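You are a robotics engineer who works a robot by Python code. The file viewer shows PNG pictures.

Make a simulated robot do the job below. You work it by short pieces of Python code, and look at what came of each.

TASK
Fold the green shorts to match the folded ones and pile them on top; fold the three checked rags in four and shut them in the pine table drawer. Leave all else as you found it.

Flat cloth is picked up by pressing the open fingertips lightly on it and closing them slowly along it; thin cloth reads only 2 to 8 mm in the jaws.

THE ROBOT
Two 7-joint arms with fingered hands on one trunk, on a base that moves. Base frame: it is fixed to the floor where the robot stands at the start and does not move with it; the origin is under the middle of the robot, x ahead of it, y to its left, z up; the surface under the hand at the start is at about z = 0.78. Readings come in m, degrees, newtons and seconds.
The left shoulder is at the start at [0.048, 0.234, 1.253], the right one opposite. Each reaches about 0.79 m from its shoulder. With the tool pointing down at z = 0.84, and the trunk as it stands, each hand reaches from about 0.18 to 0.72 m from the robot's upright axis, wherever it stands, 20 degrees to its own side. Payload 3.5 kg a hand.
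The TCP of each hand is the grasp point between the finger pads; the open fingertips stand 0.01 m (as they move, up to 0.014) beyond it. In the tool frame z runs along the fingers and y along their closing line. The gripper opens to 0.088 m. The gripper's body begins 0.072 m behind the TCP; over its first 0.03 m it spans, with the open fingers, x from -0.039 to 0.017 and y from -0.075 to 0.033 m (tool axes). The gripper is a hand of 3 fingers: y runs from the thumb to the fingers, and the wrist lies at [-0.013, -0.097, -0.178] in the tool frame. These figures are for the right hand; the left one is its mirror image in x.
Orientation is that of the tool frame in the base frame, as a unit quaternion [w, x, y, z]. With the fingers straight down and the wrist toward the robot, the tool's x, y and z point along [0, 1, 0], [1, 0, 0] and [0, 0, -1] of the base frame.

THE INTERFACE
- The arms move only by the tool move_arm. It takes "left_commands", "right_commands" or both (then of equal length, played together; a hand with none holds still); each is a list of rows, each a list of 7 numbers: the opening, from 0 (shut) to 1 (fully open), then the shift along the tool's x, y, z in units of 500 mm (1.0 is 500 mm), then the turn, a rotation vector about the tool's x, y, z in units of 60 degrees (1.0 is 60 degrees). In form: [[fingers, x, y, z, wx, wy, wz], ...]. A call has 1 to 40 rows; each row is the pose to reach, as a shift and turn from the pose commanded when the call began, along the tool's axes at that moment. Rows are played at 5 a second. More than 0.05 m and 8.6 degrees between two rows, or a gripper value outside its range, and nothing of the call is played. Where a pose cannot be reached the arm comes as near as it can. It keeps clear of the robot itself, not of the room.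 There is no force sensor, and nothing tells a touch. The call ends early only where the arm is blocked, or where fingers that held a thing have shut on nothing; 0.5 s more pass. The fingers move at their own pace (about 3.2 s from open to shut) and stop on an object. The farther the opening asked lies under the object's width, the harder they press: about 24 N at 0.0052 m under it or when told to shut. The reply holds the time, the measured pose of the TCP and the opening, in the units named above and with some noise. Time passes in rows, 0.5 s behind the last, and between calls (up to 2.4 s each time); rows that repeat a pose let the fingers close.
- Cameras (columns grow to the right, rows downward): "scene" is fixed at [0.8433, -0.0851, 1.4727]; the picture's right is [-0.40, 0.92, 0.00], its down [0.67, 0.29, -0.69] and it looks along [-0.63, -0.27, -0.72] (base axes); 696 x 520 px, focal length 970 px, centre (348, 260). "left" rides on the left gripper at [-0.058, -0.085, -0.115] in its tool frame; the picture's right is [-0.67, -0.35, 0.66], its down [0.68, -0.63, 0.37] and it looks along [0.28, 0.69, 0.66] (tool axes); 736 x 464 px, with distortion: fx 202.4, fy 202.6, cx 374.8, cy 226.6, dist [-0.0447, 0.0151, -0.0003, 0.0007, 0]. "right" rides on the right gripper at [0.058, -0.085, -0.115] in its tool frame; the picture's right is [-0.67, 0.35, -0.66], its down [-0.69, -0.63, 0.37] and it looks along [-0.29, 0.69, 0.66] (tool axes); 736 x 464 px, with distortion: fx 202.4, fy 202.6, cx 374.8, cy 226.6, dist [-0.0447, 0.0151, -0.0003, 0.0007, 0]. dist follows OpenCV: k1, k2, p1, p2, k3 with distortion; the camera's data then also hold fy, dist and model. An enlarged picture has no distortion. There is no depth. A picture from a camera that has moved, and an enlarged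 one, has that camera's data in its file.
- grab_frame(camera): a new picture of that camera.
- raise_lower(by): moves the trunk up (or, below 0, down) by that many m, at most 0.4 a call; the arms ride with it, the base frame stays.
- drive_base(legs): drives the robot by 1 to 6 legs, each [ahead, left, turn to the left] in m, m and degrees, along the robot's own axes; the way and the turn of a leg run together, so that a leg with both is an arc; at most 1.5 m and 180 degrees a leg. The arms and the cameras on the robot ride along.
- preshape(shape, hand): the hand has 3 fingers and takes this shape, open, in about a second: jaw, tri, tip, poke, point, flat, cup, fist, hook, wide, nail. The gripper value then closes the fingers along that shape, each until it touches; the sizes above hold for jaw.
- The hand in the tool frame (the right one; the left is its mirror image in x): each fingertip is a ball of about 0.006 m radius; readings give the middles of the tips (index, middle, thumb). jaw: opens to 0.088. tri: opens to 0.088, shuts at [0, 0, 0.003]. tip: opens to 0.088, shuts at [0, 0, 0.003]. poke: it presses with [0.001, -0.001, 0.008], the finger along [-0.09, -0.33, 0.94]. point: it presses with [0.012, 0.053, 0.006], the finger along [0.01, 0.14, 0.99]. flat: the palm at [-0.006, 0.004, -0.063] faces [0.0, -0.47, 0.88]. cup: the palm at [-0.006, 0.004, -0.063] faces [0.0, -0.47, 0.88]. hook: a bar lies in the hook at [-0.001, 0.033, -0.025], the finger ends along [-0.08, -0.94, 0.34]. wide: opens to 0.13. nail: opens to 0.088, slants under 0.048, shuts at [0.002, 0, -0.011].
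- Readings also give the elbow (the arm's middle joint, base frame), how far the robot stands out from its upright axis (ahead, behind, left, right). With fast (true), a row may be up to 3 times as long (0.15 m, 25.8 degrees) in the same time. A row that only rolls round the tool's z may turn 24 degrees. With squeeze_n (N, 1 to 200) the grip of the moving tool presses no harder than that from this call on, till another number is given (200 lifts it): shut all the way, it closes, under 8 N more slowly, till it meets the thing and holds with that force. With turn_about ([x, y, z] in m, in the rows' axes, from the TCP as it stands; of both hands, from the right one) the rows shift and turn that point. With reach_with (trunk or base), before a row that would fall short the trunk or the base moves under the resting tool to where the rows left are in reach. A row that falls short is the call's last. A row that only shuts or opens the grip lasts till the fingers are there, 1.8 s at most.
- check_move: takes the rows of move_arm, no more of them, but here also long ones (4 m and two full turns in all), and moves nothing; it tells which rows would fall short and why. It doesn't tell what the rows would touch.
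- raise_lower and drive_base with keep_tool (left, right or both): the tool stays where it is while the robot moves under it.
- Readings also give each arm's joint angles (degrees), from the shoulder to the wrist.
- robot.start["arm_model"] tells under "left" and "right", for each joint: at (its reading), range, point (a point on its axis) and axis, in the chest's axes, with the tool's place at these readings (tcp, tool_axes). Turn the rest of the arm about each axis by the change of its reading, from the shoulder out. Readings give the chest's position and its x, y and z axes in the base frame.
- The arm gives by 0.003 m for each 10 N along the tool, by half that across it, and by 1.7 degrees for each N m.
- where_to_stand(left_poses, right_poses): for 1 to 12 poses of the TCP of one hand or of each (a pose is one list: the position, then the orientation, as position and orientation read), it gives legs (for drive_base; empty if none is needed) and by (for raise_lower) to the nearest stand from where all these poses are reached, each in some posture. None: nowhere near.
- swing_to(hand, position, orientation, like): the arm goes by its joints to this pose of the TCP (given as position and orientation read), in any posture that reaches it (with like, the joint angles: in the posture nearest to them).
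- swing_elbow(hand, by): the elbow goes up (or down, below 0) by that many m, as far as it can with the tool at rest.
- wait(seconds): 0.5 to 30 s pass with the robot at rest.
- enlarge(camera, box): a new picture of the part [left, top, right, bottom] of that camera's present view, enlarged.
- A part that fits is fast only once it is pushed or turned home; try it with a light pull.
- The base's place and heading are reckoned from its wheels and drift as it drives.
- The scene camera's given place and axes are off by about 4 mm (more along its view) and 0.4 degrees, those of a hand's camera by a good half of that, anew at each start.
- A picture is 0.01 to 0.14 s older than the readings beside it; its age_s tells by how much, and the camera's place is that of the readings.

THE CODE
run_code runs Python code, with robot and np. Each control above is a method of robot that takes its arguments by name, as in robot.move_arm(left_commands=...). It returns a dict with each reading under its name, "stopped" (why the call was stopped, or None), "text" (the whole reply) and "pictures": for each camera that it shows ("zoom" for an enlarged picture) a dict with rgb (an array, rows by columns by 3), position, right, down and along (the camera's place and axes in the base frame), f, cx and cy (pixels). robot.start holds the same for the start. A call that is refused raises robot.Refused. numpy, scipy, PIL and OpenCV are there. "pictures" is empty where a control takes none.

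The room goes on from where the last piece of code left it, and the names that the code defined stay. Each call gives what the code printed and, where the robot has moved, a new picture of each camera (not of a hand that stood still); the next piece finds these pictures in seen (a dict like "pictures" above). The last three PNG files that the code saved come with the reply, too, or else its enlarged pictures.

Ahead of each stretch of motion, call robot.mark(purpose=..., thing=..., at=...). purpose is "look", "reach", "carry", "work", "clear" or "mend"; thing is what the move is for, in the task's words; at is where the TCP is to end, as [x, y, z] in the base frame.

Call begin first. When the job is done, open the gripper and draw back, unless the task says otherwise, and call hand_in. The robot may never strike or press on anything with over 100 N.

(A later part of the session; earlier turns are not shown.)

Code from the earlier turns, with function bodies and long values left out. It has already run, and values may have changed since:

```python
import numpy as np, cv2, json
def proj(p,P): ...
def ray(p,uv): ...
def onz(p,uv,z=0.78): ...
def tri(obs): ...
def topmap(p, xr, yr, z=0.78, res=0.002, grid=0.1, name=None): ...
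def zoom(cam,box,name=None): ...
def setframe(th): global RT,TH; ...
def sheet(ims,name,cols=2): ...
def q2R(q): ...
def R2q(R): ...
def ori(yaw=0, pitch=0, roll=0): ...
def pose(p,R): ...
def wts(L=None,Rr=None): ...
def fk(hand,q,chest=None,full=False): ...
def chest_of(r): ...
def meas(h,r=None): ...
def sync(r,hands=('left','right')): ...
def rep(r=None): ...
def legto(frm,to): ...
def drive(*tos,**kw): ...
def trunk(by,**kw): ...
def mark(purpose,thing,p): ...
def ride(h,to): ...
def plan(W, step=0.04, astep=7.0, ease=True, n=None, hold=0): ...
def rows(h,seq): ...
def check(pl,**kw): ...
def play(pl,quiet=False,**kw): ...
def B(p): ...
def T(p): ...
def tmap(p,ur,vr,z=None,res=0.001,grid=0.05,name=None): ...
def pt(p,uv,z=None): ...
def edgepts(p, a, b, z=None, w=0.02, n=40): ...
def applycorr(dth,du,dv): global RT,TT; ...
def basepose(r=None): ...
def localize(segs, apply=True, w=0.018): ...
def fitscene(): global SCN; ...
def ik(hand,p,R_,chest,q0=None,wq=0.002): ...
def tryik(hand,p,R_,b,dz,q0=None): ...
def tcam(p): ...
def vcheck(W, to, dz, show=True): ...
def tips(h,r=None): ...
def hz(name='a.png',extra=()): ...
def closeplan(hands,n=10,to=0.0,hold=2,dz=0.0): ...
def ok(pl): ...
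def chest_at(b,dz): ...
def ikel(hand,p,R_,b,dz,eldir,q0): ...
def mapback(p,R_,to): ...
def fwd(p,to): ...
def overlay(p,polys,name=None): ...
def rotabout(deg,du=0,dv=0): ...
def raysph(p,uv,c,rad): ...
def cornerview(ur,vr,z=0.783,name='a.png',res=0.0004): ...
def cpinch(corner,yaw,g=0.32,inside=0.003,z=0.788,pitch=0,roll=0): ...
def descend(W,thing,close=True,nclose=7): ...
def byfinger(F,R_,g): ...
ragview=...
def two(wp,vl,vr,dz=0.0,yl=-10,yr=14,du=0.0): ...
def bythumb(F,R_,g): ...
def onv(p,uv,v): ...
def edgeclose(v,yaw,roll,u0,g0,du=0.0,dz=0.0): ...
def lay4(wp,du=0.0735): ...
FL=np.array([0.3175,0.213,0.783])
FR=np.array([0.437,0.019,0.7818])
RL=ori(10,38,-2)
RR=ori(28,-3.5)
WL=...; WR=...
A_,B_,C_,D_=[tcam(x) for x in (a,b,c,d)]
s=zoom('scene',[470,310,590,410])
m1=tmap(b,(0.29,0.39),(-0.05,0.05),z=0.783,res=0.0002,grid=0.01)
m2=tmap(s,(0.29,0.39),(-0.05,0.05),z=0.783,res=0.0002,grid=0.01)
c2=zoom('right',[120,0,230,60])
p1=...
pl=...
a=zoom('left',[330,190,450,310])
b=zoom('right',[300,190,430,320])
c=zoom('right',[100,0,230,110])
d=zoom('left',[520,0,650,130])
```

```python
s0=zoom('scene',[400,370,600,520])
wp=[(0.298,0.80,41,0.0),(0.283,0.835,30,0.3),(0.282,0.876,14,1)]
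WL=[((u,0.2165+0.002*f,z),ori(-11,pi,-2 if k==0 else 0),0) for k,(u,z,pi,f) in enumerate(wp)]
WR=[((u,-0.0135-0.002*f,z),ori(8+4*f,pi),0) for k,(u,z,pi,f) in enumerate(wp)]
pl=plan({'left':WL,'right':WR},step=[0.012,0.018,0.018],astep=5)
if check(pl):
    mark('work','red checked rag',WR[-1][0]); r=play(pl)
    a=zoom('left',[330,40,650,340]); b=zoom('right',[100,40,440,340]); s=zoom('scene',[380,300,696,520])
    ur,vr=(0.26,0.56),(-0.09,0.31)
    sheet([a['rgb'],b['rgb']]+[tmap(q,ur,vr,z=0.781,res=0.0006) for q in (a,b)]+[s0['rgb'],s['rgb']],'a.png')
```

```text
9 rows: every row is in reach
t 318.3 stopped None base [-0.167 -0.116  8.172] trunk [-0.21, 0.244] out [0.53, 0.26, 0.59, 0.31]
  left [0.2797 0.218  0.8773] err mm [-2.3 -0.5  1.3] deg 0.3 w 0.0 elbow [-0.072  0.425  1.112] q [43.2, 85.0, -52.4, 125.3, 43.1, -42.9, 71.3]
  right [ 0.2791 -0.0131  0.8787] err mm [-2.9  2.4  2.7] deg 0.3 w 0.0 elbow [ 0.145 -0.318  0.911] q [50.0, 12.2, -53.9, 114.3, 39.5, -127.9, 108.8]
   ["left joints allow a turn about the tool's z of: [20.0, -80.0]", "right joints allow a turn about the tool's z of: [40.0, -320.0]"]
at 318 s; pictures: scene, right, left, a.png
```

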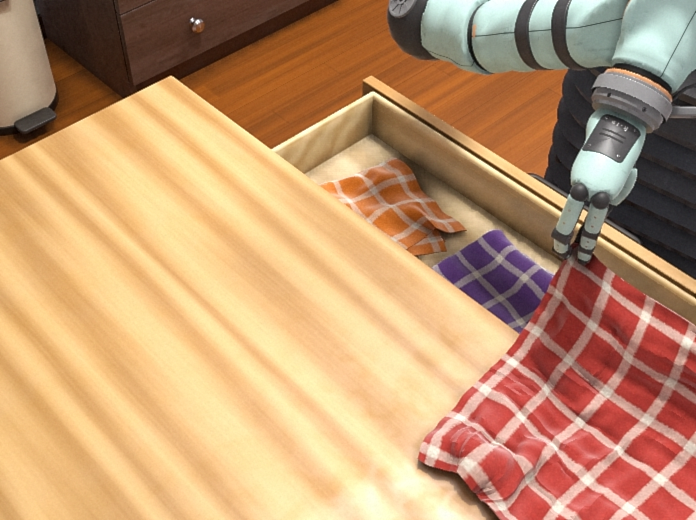

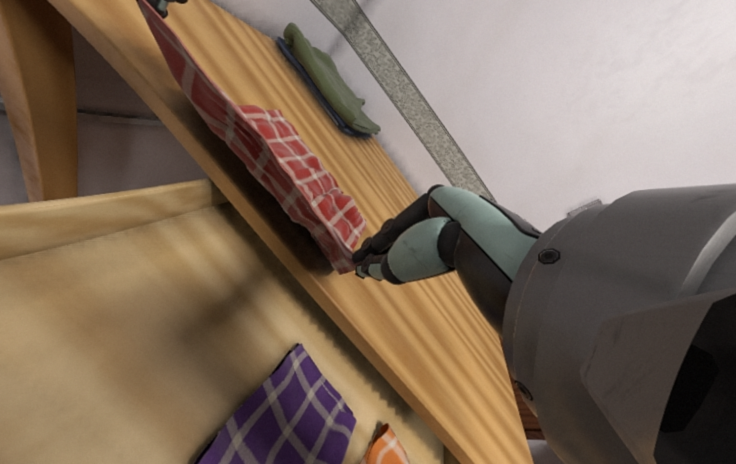

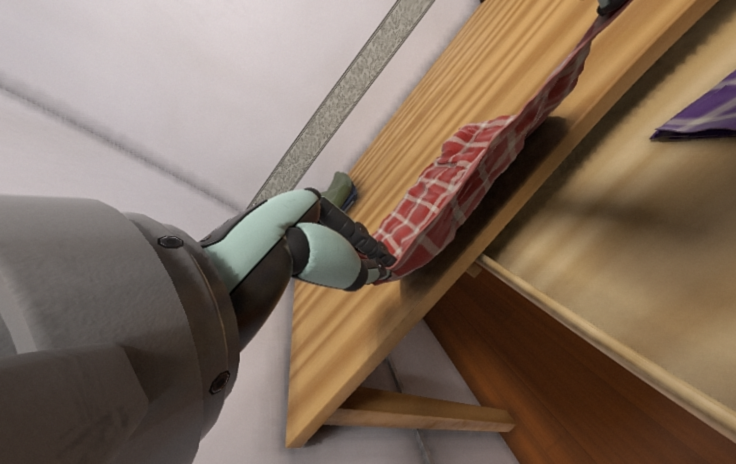

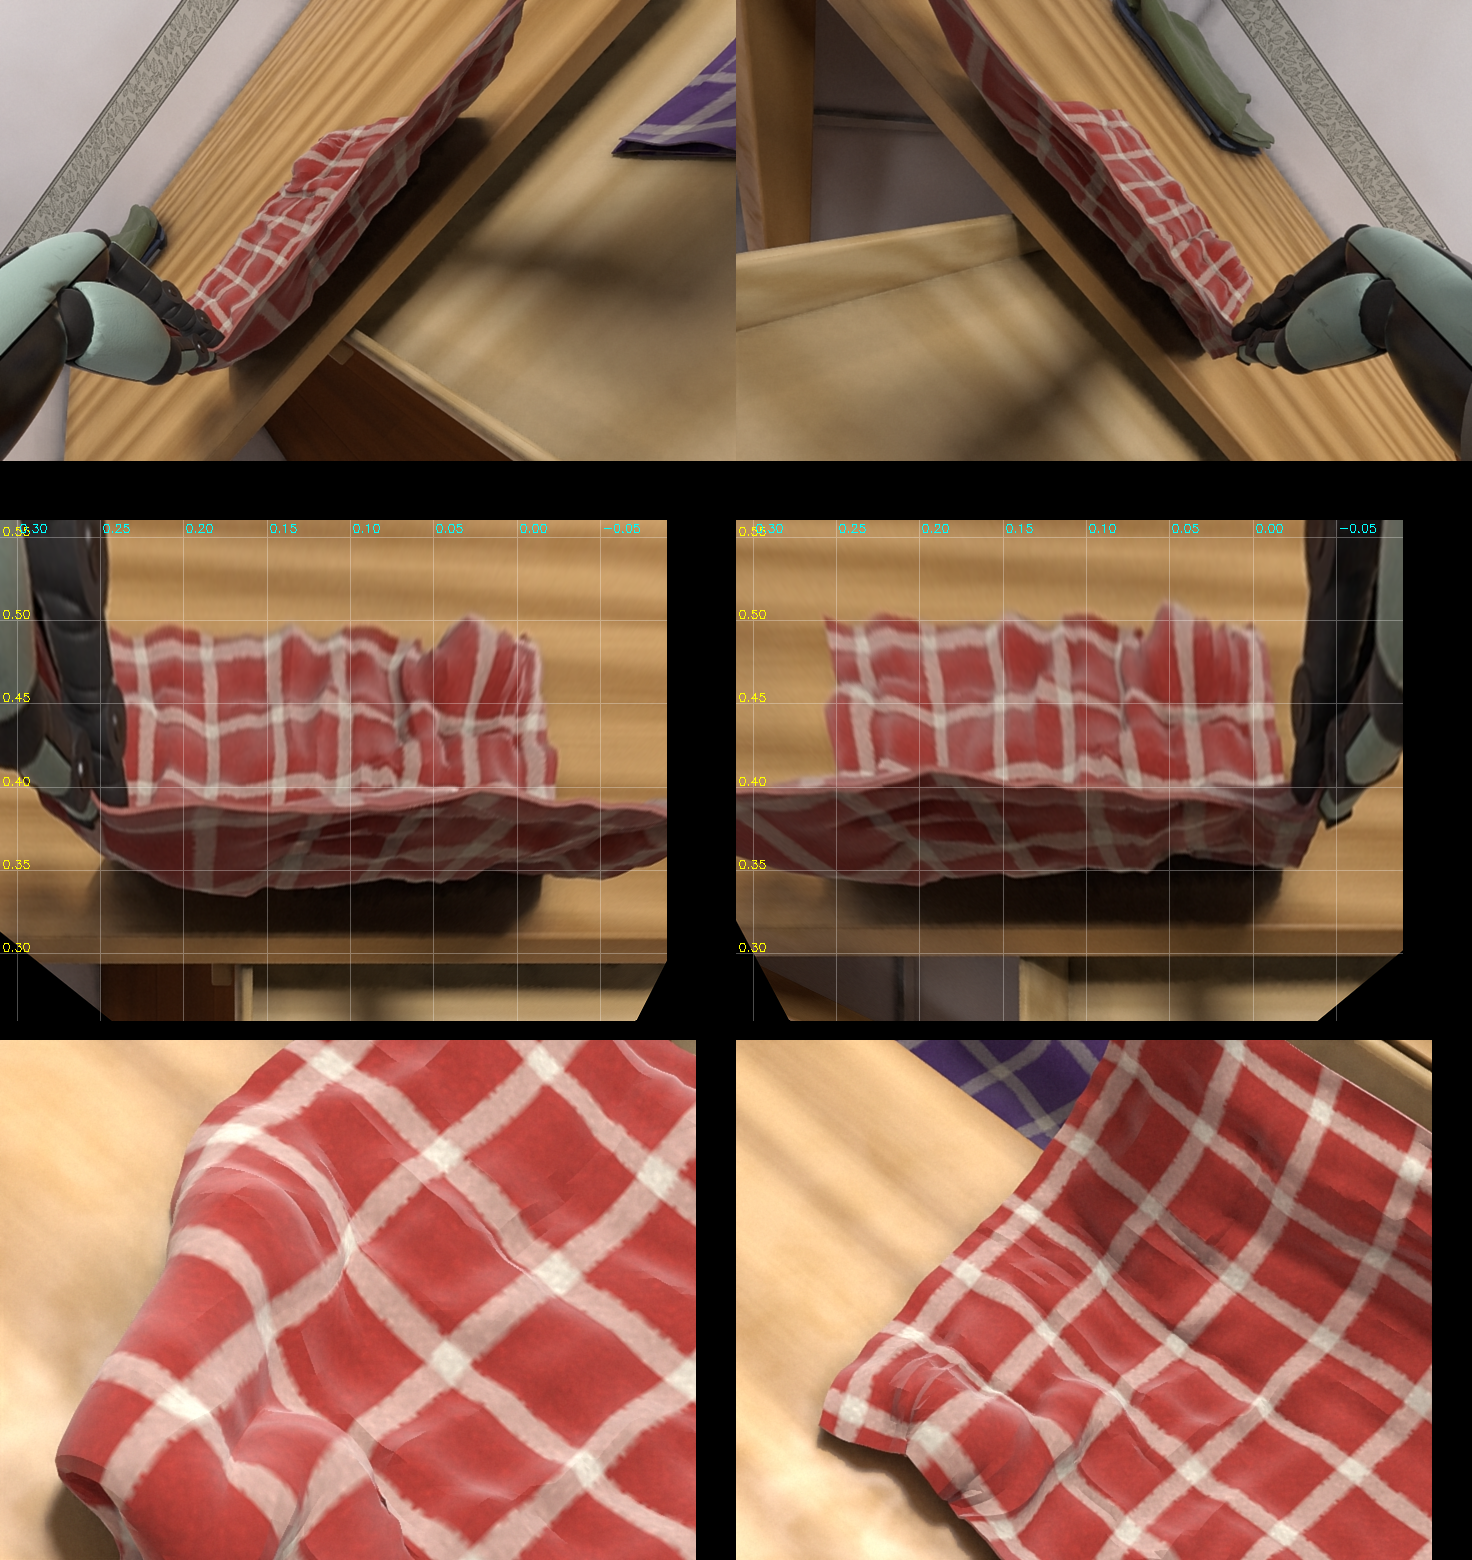

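```python
wp2=[(0.338,0.876,3,0.3),(0.396,0.858,-4,0.7),(0.439,0.825,-8,1),(0.459,0.7955,-8,1)]
WL=[((u+0.013*f,0.2185+(0.2335-0.2185)*f,z),ori(-10,pi),0) for u,z,pi,f in wp2]
WR=[((u,-0.0155+(0.0005+0.0155)*f,z),ori(14+4*f,pi),0) for u,z,pi,f in wp2]
pl=plan({'left':WL,'right':WR},step=[0.022,0.022,0.02,0.014],astep=5)
if check(pl):
    mark('work','red checked rag',WR[-1][0]); r=play(pl); print(tips('left'),tips('right'))
    a=zoom('left',[330,40,690,440]); b=zoom('right',[60,40,440,440]); s=zoom('scene',[380,300,696,520])
    ur,vr=(0.30,0.54),(-0.06,0.30)
    sheet([a['rgb'],b['rgb']]+[tmap(q,ur,vr,z=0.783,res=0.0005) for q in (a,b)],'a.png')
```

```text
13 rows: every row is in reach
t 321.4 stopped None base [-0.167 -0.116  8.172] trunk [-0.21, 0.244] out [0.73, 0.26, 0.42, 0.3]
  left [0.4713 0.2324 0.7981] err mm [-0.7 -1.1  2.6] deg 0.4 w 0.0 elbow [0.119 0.284 1.053] q [72.1, 41.7, -63.2, 48.4, 92.8, -57.3, 17.3]
  right [0.4569 0.0042 0.7989] err mm [-2.1  3.7  3.4] deg 0.2 w 0.0 elbow [ 0.2   -0.248  1.006] q [72.5, 6.4, -44.6, 47.6, 53.0, -79.5, 61.4]
   ["left joints allow a turn about the tool's z of: [20.0, -70.0]", "right joints allow a turn about the tool's z of: [30.0, -40.0]"]
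[[0.47058718 0.22733903 0.79487579]
 [0.47391838 0.24359234 0.79179145]
 [0.47008365 0.23657101 0.79662424]] [[ 4.54088673e-01  9.36647604e-03  7.97348717e-01]
 [ 4.61289101e-01 -5.43350591e-03  7.95692103e-01]
 [ 4.52198081e-01 -1.76849204e-04  7.96677448e-01]]
at 322 s; pictures: scene, right, left, a.png
```

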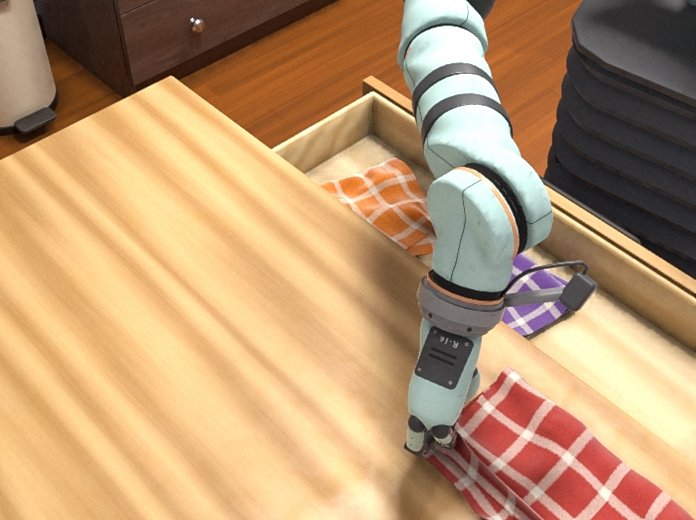

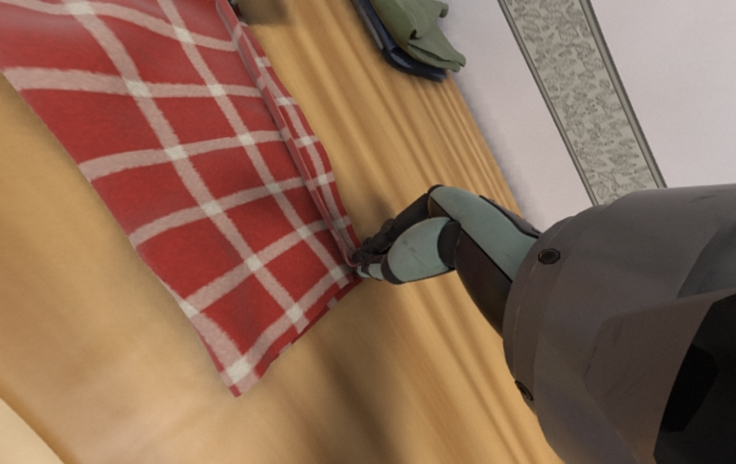

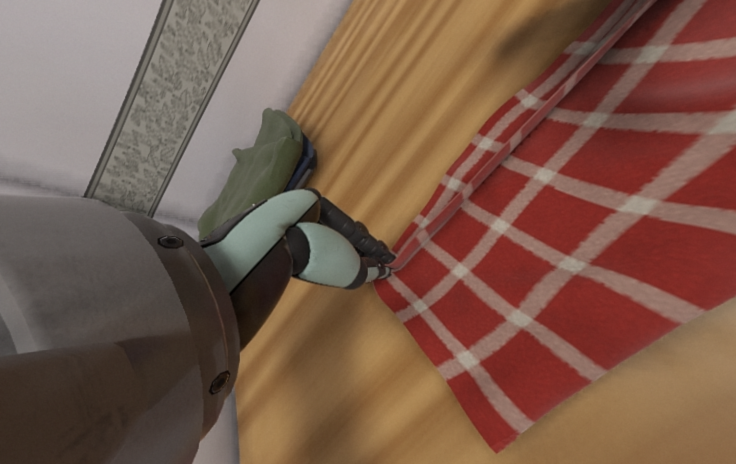

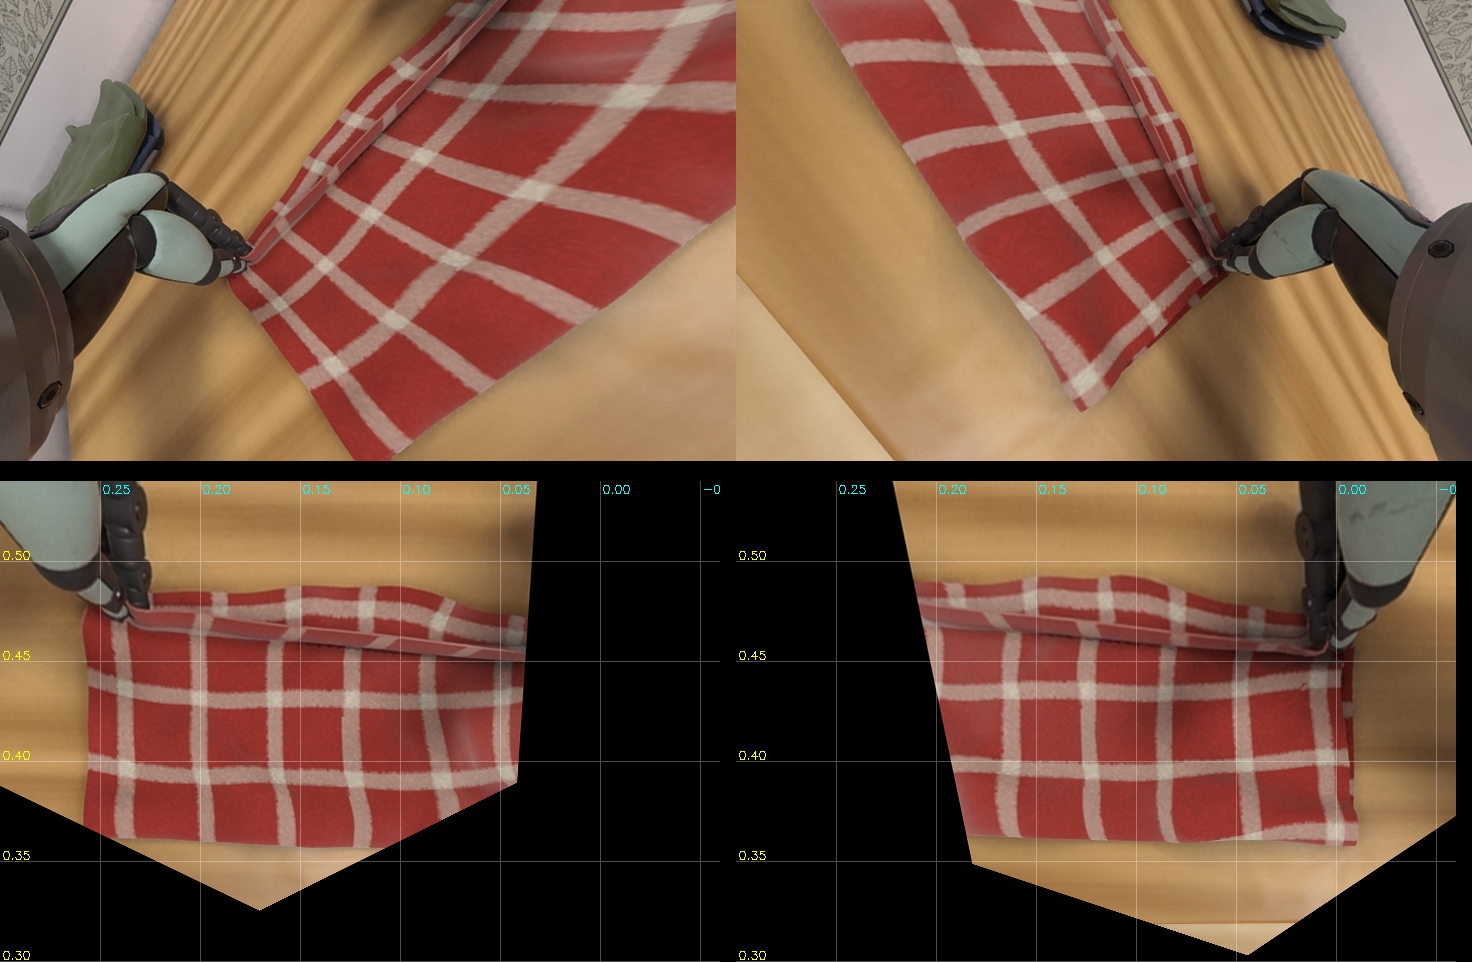

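```python
WL=[((0.470,0.227,0.7945),ori(-10,-8),0),bythumb((0.471,0.2275,0.7935),ori(-10,-4),0.3),bythumb((0.479,0.2275,0.802),ori(-10,3),0.48),((0.475,0.22,0.86),ori(-22,7),0.55),((0.425,0.19,0.94),ori(-62,0),0.55)]
WR=[((0.457,-0.006,0.7945),ori(18,-8),0),bythumb((0.456,-0.008,0.7925),ori(18,-4),0.3),bythumb((0.464,-0.008,0.801),ori(18,3),0.48),((0.45,0.0,0.86),ori(28,7),0.55),((0.37,0.045,0.94),ori(62,0),0.55)]
pl=plan({'left':WL,'right':WR},step=[0.005,0.005,0.006,0.03,0.035],astep=7.5)
if check(pl):
    mark('clear','red checked rag',WR[-1][0]); r=play(pl)
    ragview(ur=(0.28,0.56),vr=(-0.07,0.31),z=0.783,res=0.0006)
```

```text
18 rows: every row is in reach
t 327.8 stopped None base [-0.167 -0.116  8.172] trunk [-0.21, 0.244] out [0.67, 0.26, 0.47, 0.31]
  left [0.4237 0.1907 0.9422] err mm [-1.3  0.7  2.2] deg 0.6 w 0.0468 elbow [0.101 0.324 1.099] q [75.3, 52.1, -50.3, 62.4, 129.1, -84.3, -27.0]
  right [0.3682 0.0464 0.9417] err mm [-1.8  1.4  1.7] deg 0.5 w 0.0463 elbow [ 0.226 -0.3    1.037] q [75.6, 18.5, -44.8, 81.3, 80.1, -87.8, 37.0]
   ["left joints allow a turn about the tool's z of: [30.0, -180.0]", "right joints allow a turn about the tool's z of: [110.0, -70.0]"]
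at 328 s; pictures: scene, right, left, a.png
```

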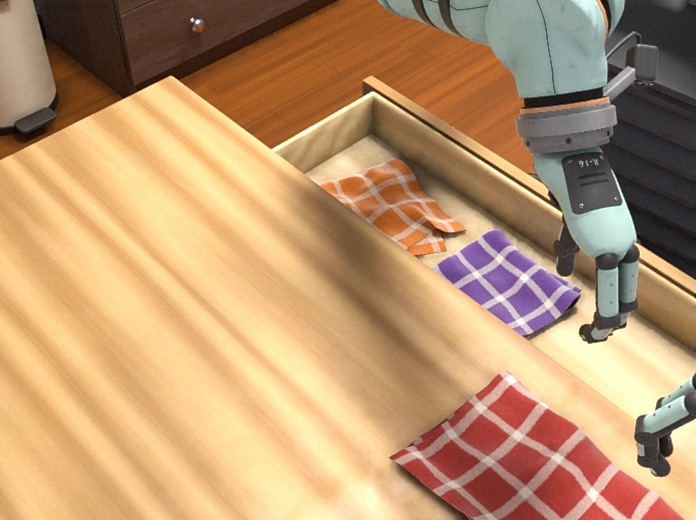

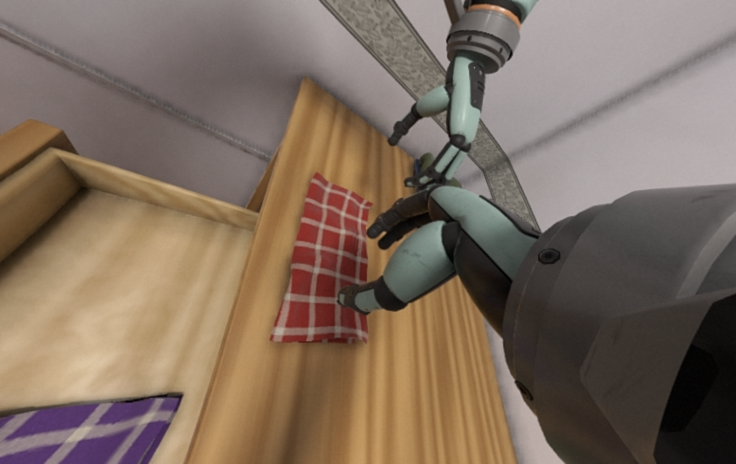

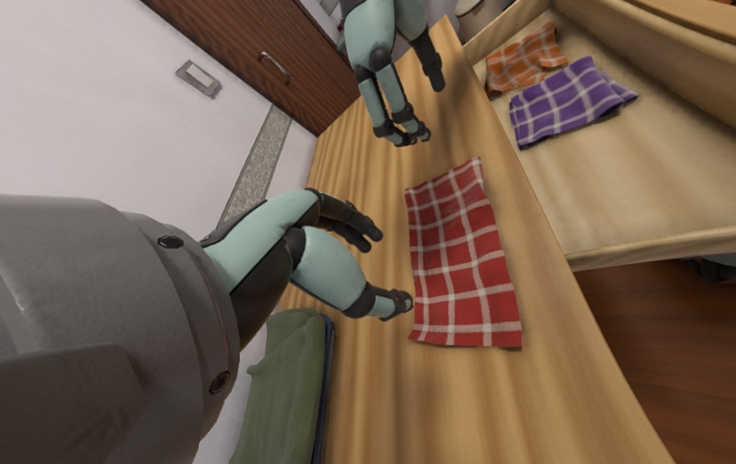

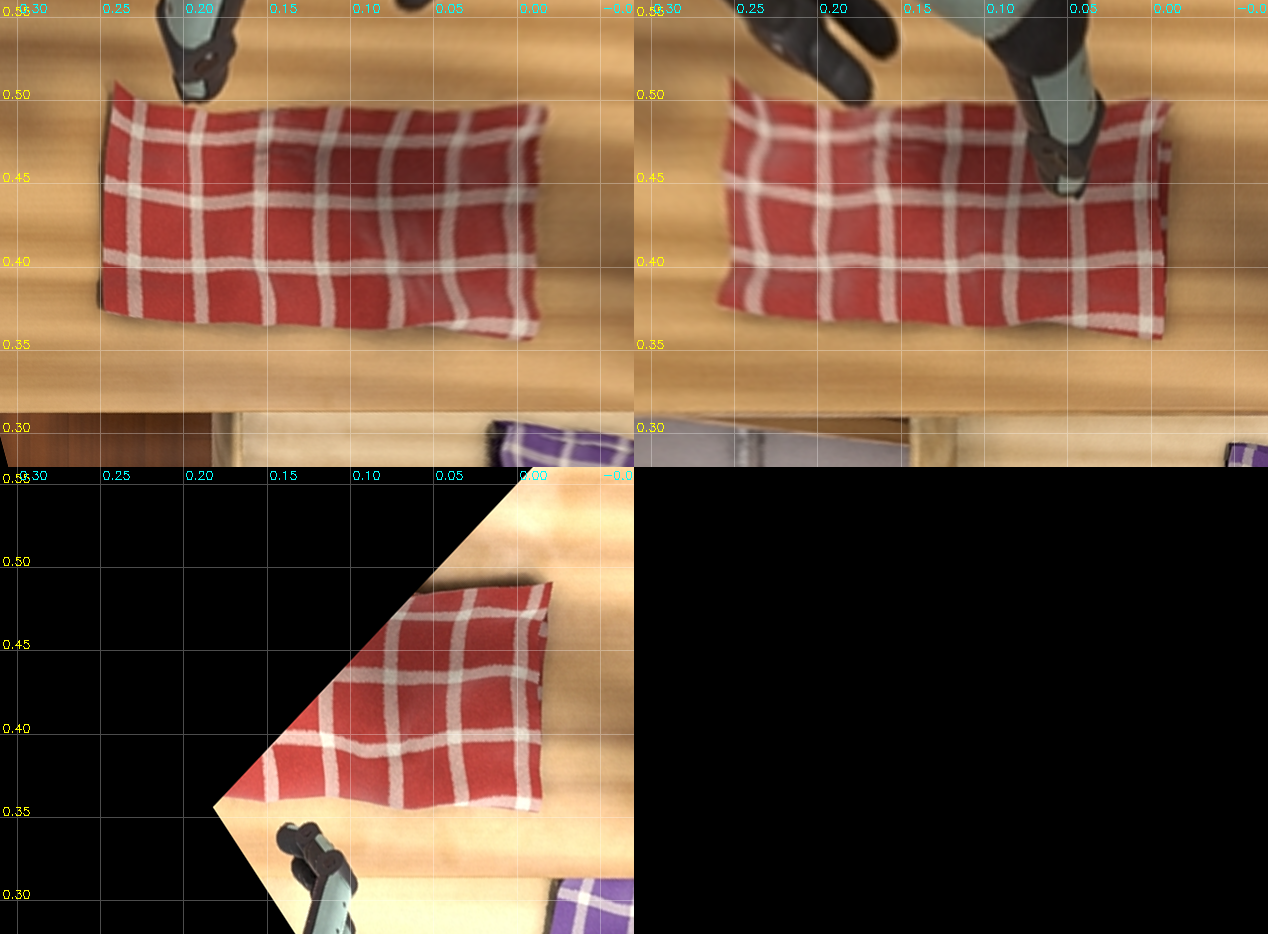

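```python
VM=0.117; UN=0.387; UFa=0.459
mark('reach','red checked rag',(UN,VM,0.79))
r=trunk(-0.1)
pl=plan({'left':[((UFa-0.003,VM+0.036,0.832),ori(-80,0.5),0.55),((UFa+0.001,VM,0.806),ori(-90,0.8),0.55),((UFa+0.001,VM+0.0005,0.787),ori(-90,0.8),0.55)],
         'right':[((UN-0.002,VM-0.034,0.832),ori(80,0.5),0.55),((UN,VM-0.001,0.806),ori(90,1.0),0.55),((UN,VM-0.001,0.787),ori(90,1.0),0.55)]},step=[0.025,0.022,0.01],astep=7.5)
if not r['stopped'] and check(pl):
    r=play(pl); print(tips('left'),tips('right'))
    a=zoom('left',[320,150,560,390]); b=zoom('right',[230,130,470,370]); sheet([a['rgb'],b['rgb']],'a.png')
```

```text
t 329.6 stopped None base [-0.167 -0.116  8.172] trunk [-0.11, 0.344] out [0.66, 0.26, 0.5, 0.33]
  left [0.4222 0.1898 0.8438] err mm [0. 0. 0.] deg 0.0 w 0.0468 elbow [0.114 0.358 0.957] q [73.2, 58.7, -35.1, 80.4, 123.4, -90.6, -13.4]
  right [0.3667 0.046  0.8438] err mm [0. 0. 0.] deg 0.0 w 0.0463 elbow [ 0.282 -0.318  0.945] q [87.7, 28.0, -52.0, 94.5, 84.2, -88.0, 50.1]
8 rows: every row is in reach
t 331.7 stopped None base [-0.167 -0.116  8.172] trunk [-0.11, 0.344] out [0.74, 0.26, 0.39, 0.31]
  left [0.461  0.1167 0.7897] err mm [ 1.  -0.8  2.7] deg 0.2 w 0.047 elbow [0.188 0.253 0.947] q [83.8, 36.0, -38.4, 47.8, 130.1, -107.2, -41.4]
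  right [0.3873 0.1157 0.7908] err mm [ 0.3 -0.3  3.8] deg 0.4 w 0.0466 elbow [ 0.261 -0.233  0.93 ] q [89.0, 10.6, -47.6, 59.5, 95.9, -78.7, -3.2]
   ["left joints allow a turn about the tool's z of: [10.0, -90.0]", "right joints allow a turn about the tool's z of: [110.0, -30.0]"]
[[0.45543924 0.08601407 0.78637365]
 [0.47114228 0.08732329 0.78720465]
 [0.46125649 0.14712665 0.78684496]] [[0.38226886 0.14589641 0.78776449]
 [0.39797247 0.1450476  0.78898763]
 [0.38743947 0.08547644 0.78815477]]
at 332 s; pictures: scene, right, left, a.png
```

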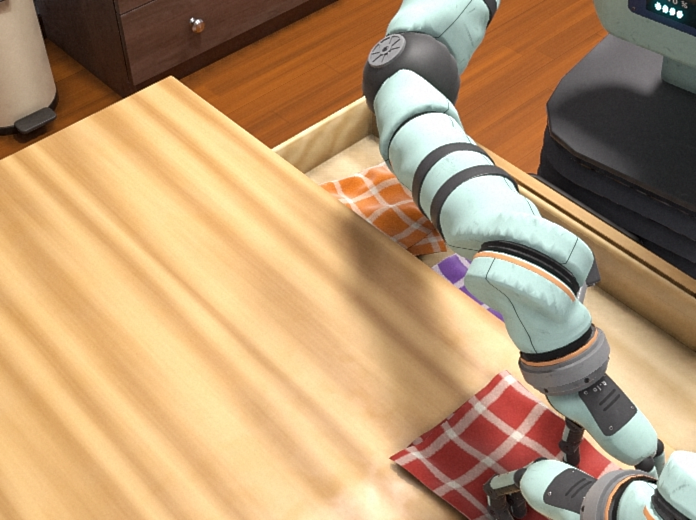

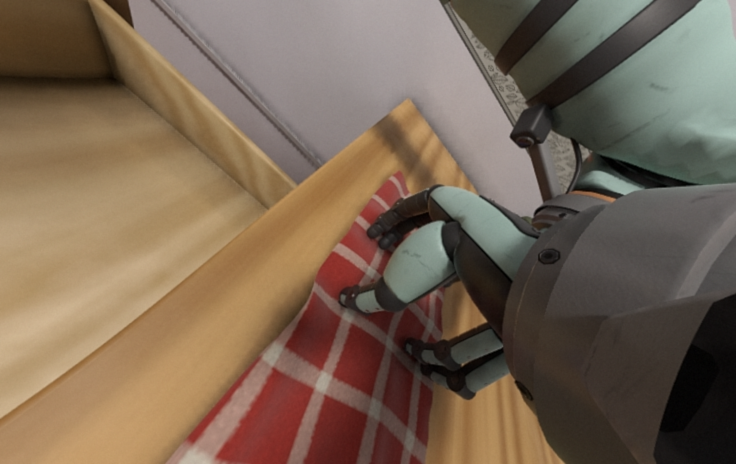

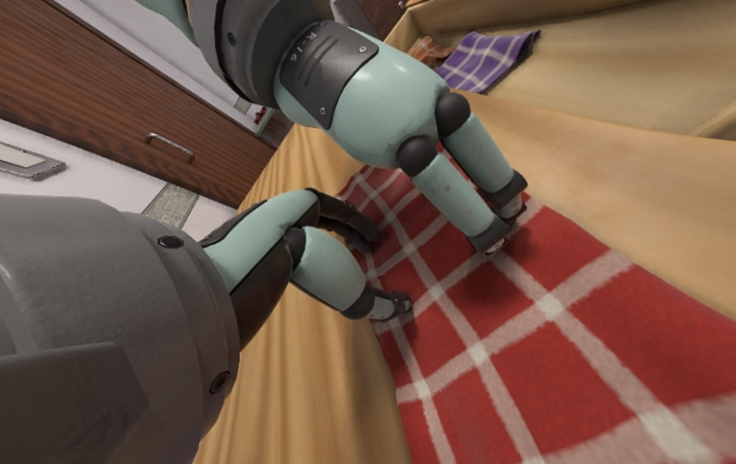

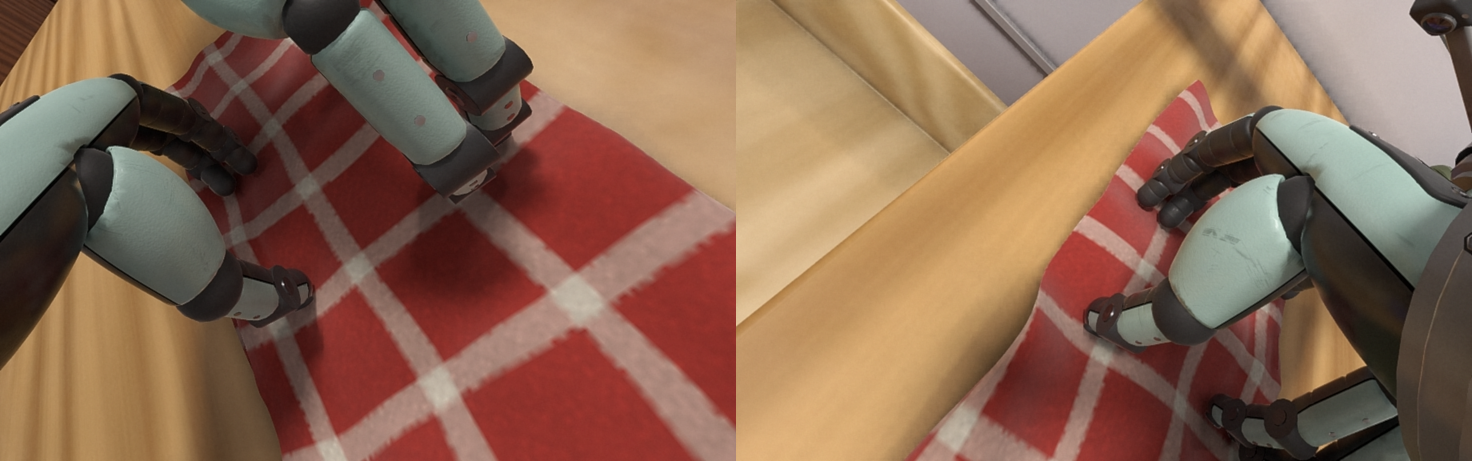

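```python
r=play(closeplan(('left','right'),n=11,hold=0)); print(tips('left'),tips('right'))
a=zoom('left',[320,120,600,400]); b=zoom('right',[230,130,520,420]); c=zoom('scene',[400,330,696,520]); sheet([a['rgb'],b['rgb'],c['rgb']],'a.png')
```

```text
t 336.8 stopped None base [-0.167 -0.116  8.172] trunk [-0.11, 0.344] out [0.75, 0.26, 0.39, 0.31]
  left [0.4618 0.1166 0.7883] err mm [ 1.8 -0.9  1.3] deg 0.6 w 0.0062 elbow [0.188 0.254 0.945] q [83.6, 36.1, -38.2, 47.9, 130.5, -107.2, -41.4]
  right [0.3893 0.116  0.7894] err mm [2.3 0.  2.4] deg 0.2 w 0.0077 elbow [ 0.26  -0.234  0.928] q [88.7, 10.8, -47.4, 59.9, 95.7, -78.3, -3.6]
   ["left joints allow a turn about the tool's z of: [10.0, -90.0]", "right joints allow a turn about the tool's z of: [110.0, -30.0]"]
[[0.44933577 0.1095704  0.78685245]
 [0.47034235 0.11058318 0.78756503]
 [0.4585532  0.11761161 0.78870391]] [[0.37927232 0.12136354 0.78802584]
 [0.39807724 0.12393012 0.78764112]
 [0.38835716 0.11301143 0.78954174]]
at 337 s; pictures: scene, right, left, a.png
```

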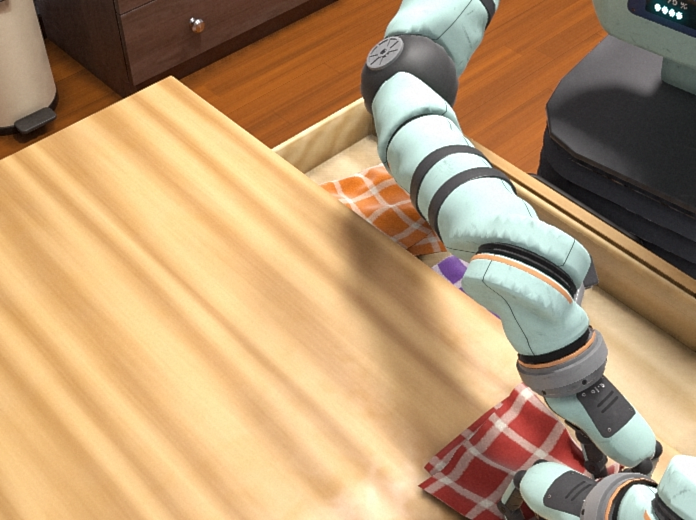

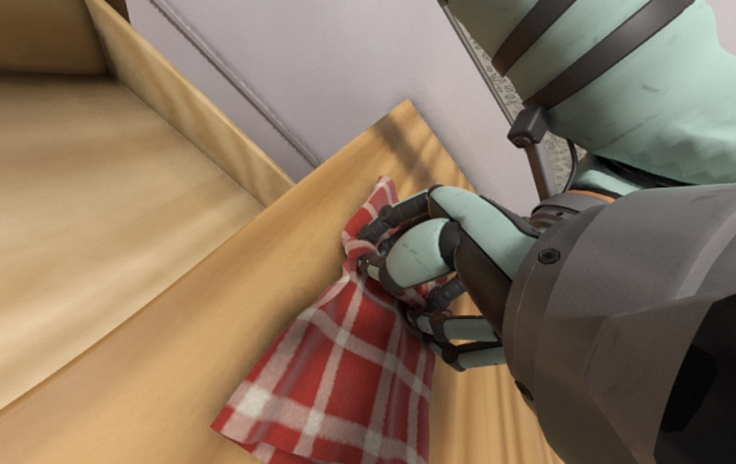

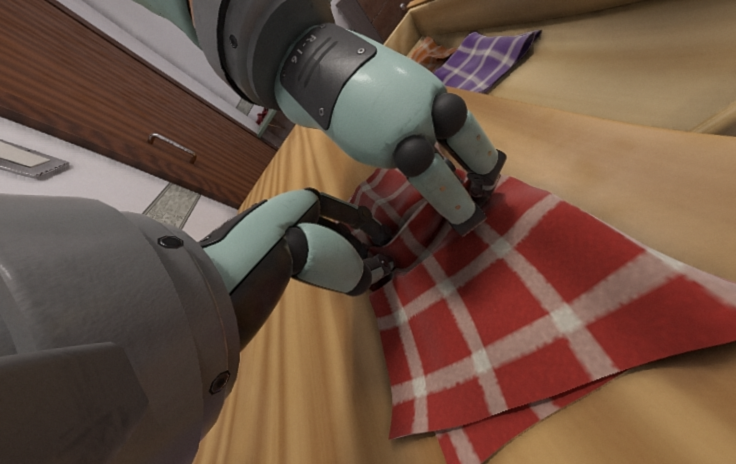

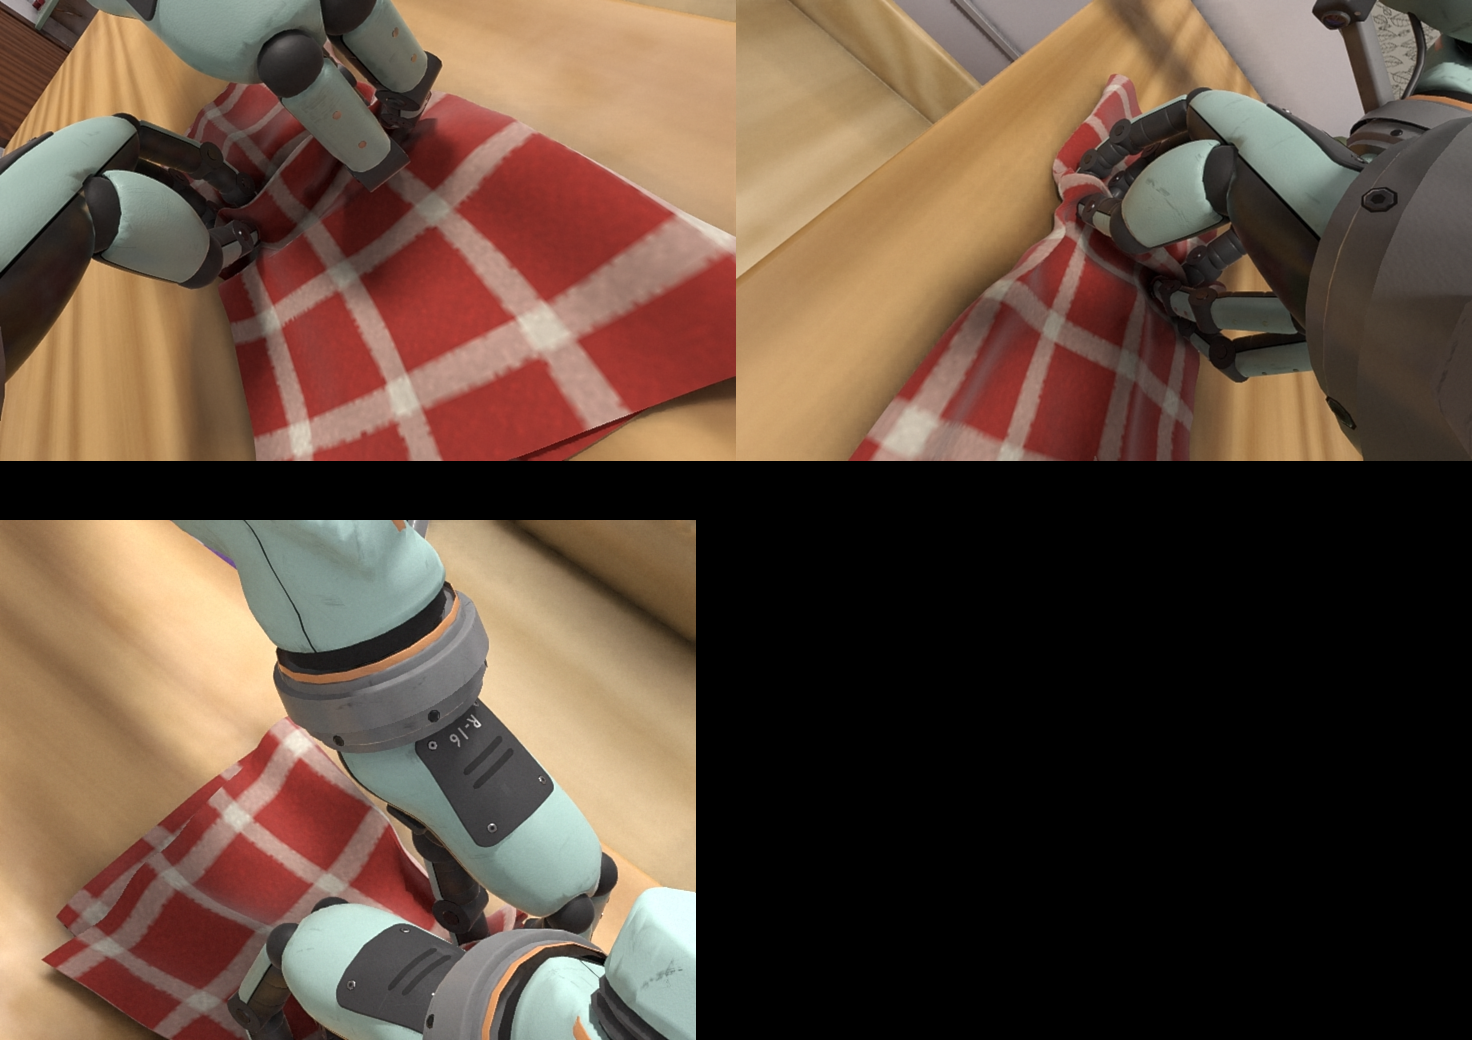

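```python
pl=plan({'left':[((UFa-0.002,VM,0.81),None,0),((UFa-0.026,VM-0.004,0.835),None,0)],'right':[((UN-0.004,VM-0.001,0.81),None,0),((UN-0.028,VM-0.005,0.835),None,0)]},step=0.013)
if check(pl):
    mark('work','red checked rag',(UN-0.028,VM,0.935)); r=play(pl,quiet=True)
    a=zoom('left',[320,150,600,430]); b=zoom('right',[200,150,470,420]); c=zoom('scene',[440,330,696,520]); sheet([a['rgb'],b['rgb'],c['rgb']],'a.png'); rep(r)
```

```text
6 rows: every row is in reach
t 338.8 stopped None base [-0.167 -0.116  8.172] trunk [-0.11, 0.344] out [0.72, 0.26, 0.43, 0.3]
  left [0.4342 0.1134 0.8334] err mm [ 1.2  0.4 -1.6] deg 0.5 w 0.0019 elbow [0.172 0.288 0.954] q [82.2, 43.2, -37.9, 64.2, 134.6, -108.5, -29.6]
  right [0.3613 0.1122 0.8331] err mm [ 2.3  0.2 -1.9] deg 0.2 w 0.0043 elbow [ 0.27  -0.25   0.942] q [90.6, 14.7, -48.0, 71.6, 97.7, -83.3, 8.4]
   ["left joints allow a turn about the tool's z of: [40.0, -90.0]", "right joints allow a turn about the tool's z of: [120.0, -40.0]"]
at 339 s; pictures: scene, right, left, a.png
```

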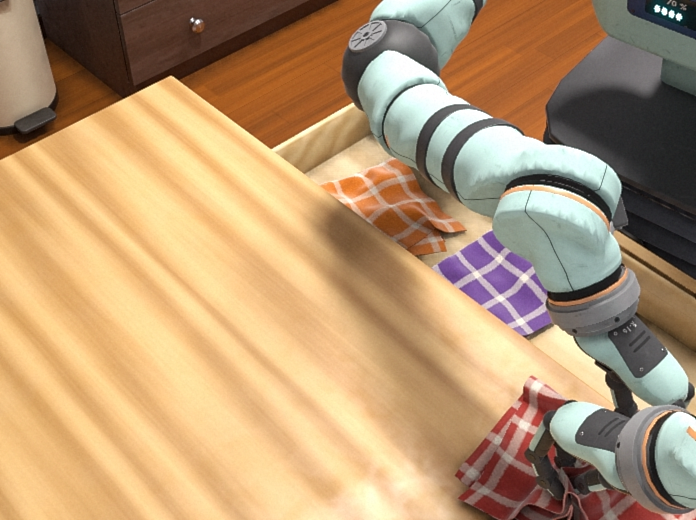

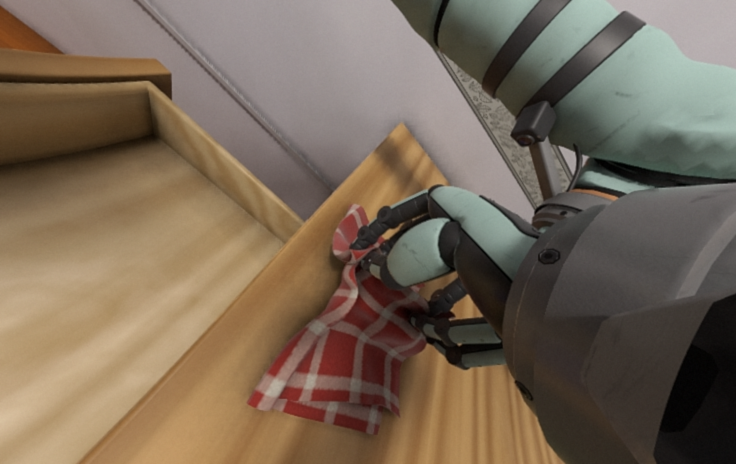

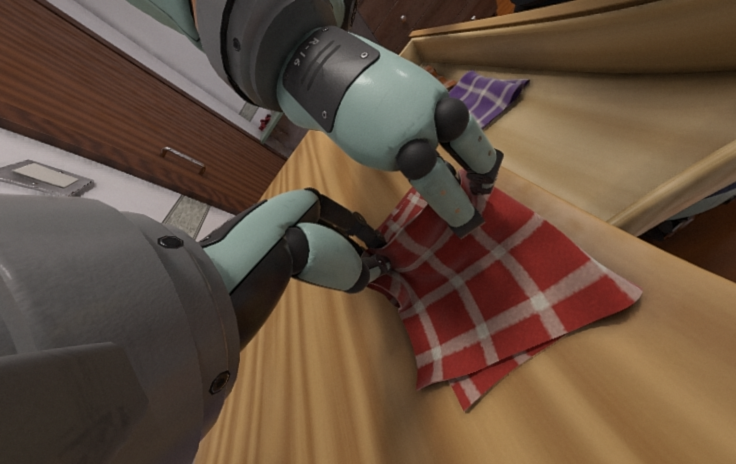

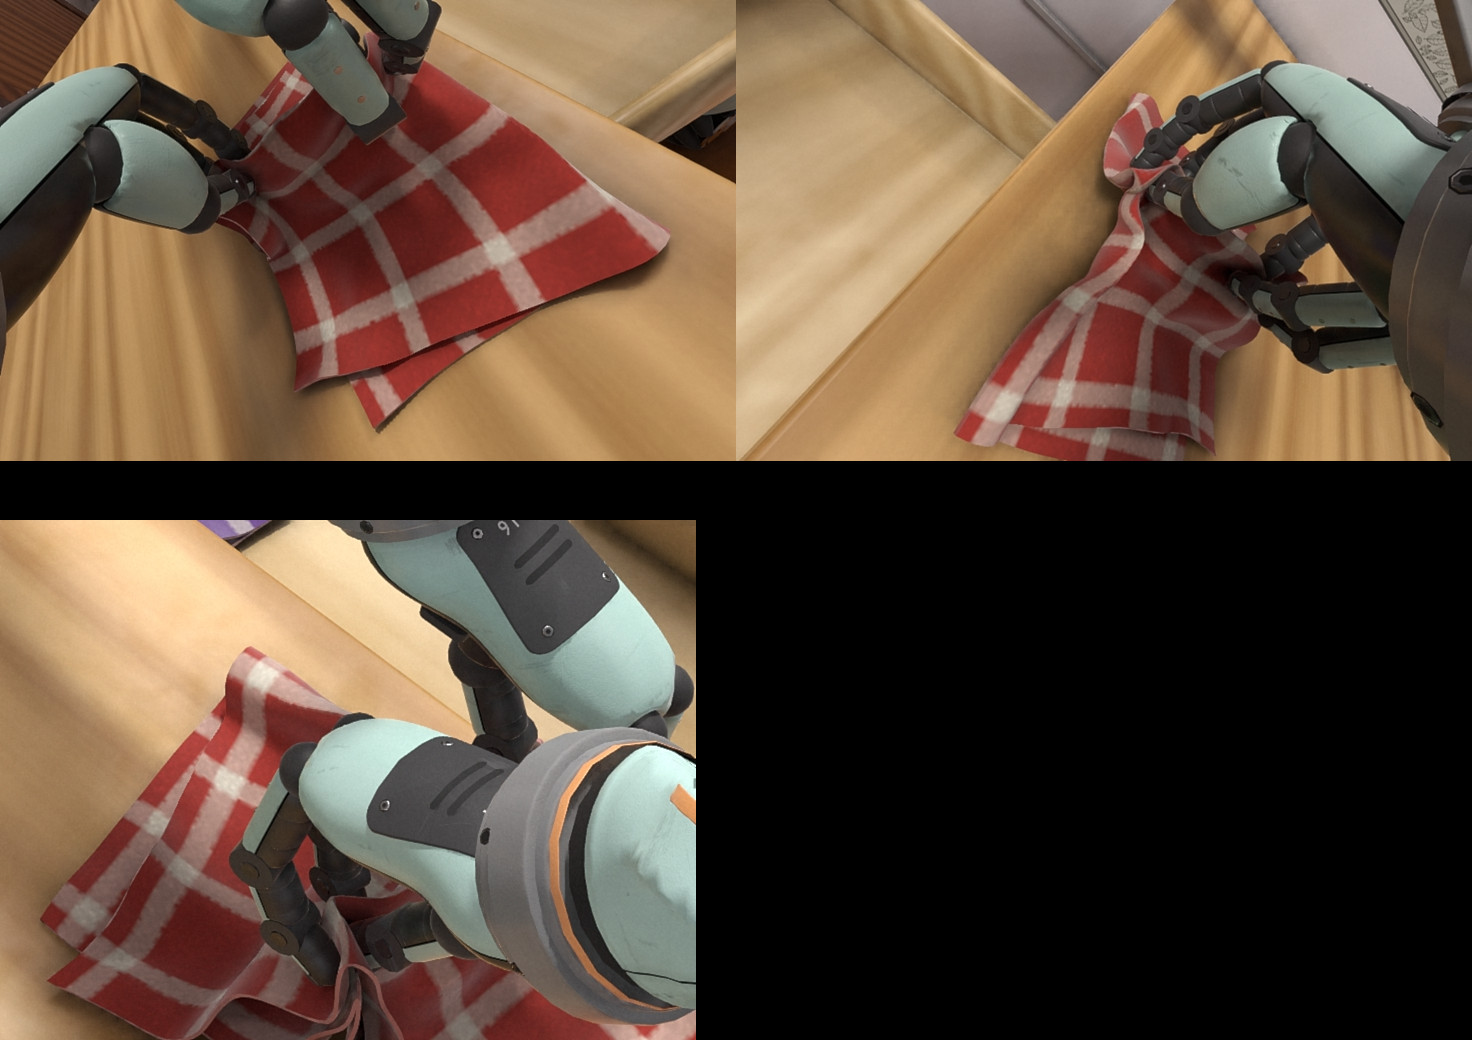

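```python
r=trunk(0.1)
a=zoom('left',[320,150,560,390]); b=zoom('right',[230,170,470,410]); c=zoom('scene',[440,300,696,520]); sheet([a['rgb'],b['rgb'],c['rgb']],'a.png')
wp=[(0.26,0.03,0.928,0),(0.187,-0.065,0.885,0),(0.177,-0.103,0.828,0),(0.177,-0.075,0.80,0),(0.177,-0.03,0.778,-1),(0.177,0.02,0.75,-3),(0.177,0.06,0.722,-5),(0.177,0.081,0.705,-6)]
print(ok(plan(lay4(wp),step=0.03)))
```

```text
t 340.9 stopped None base [-0.167 -0.116  8.172] trunk [-0.21, 0.244] out [0.72, 0.26, 0.35, 0.31]
  left [0.4355 0.1138 0.9299] err mm [0. 0. 0.] deg 0.0 w 0.001 elbow [0.16  0.213 1.082] q [80.4, 26.9, -26.5, 35.3, 123.3, -117.4, -40.8]
  right [0.3622 0.1123 0.9314] err mm [0. 0. 0.] deg 0.0 w 0.0019 elbow [ 0.213 -0.224  1.061] q [83.4, 5.2, -41.2, 52.9, 95.7, -83.7, -5.7]
OK
at 342 s; pictures: scene, right, left, a.png
```

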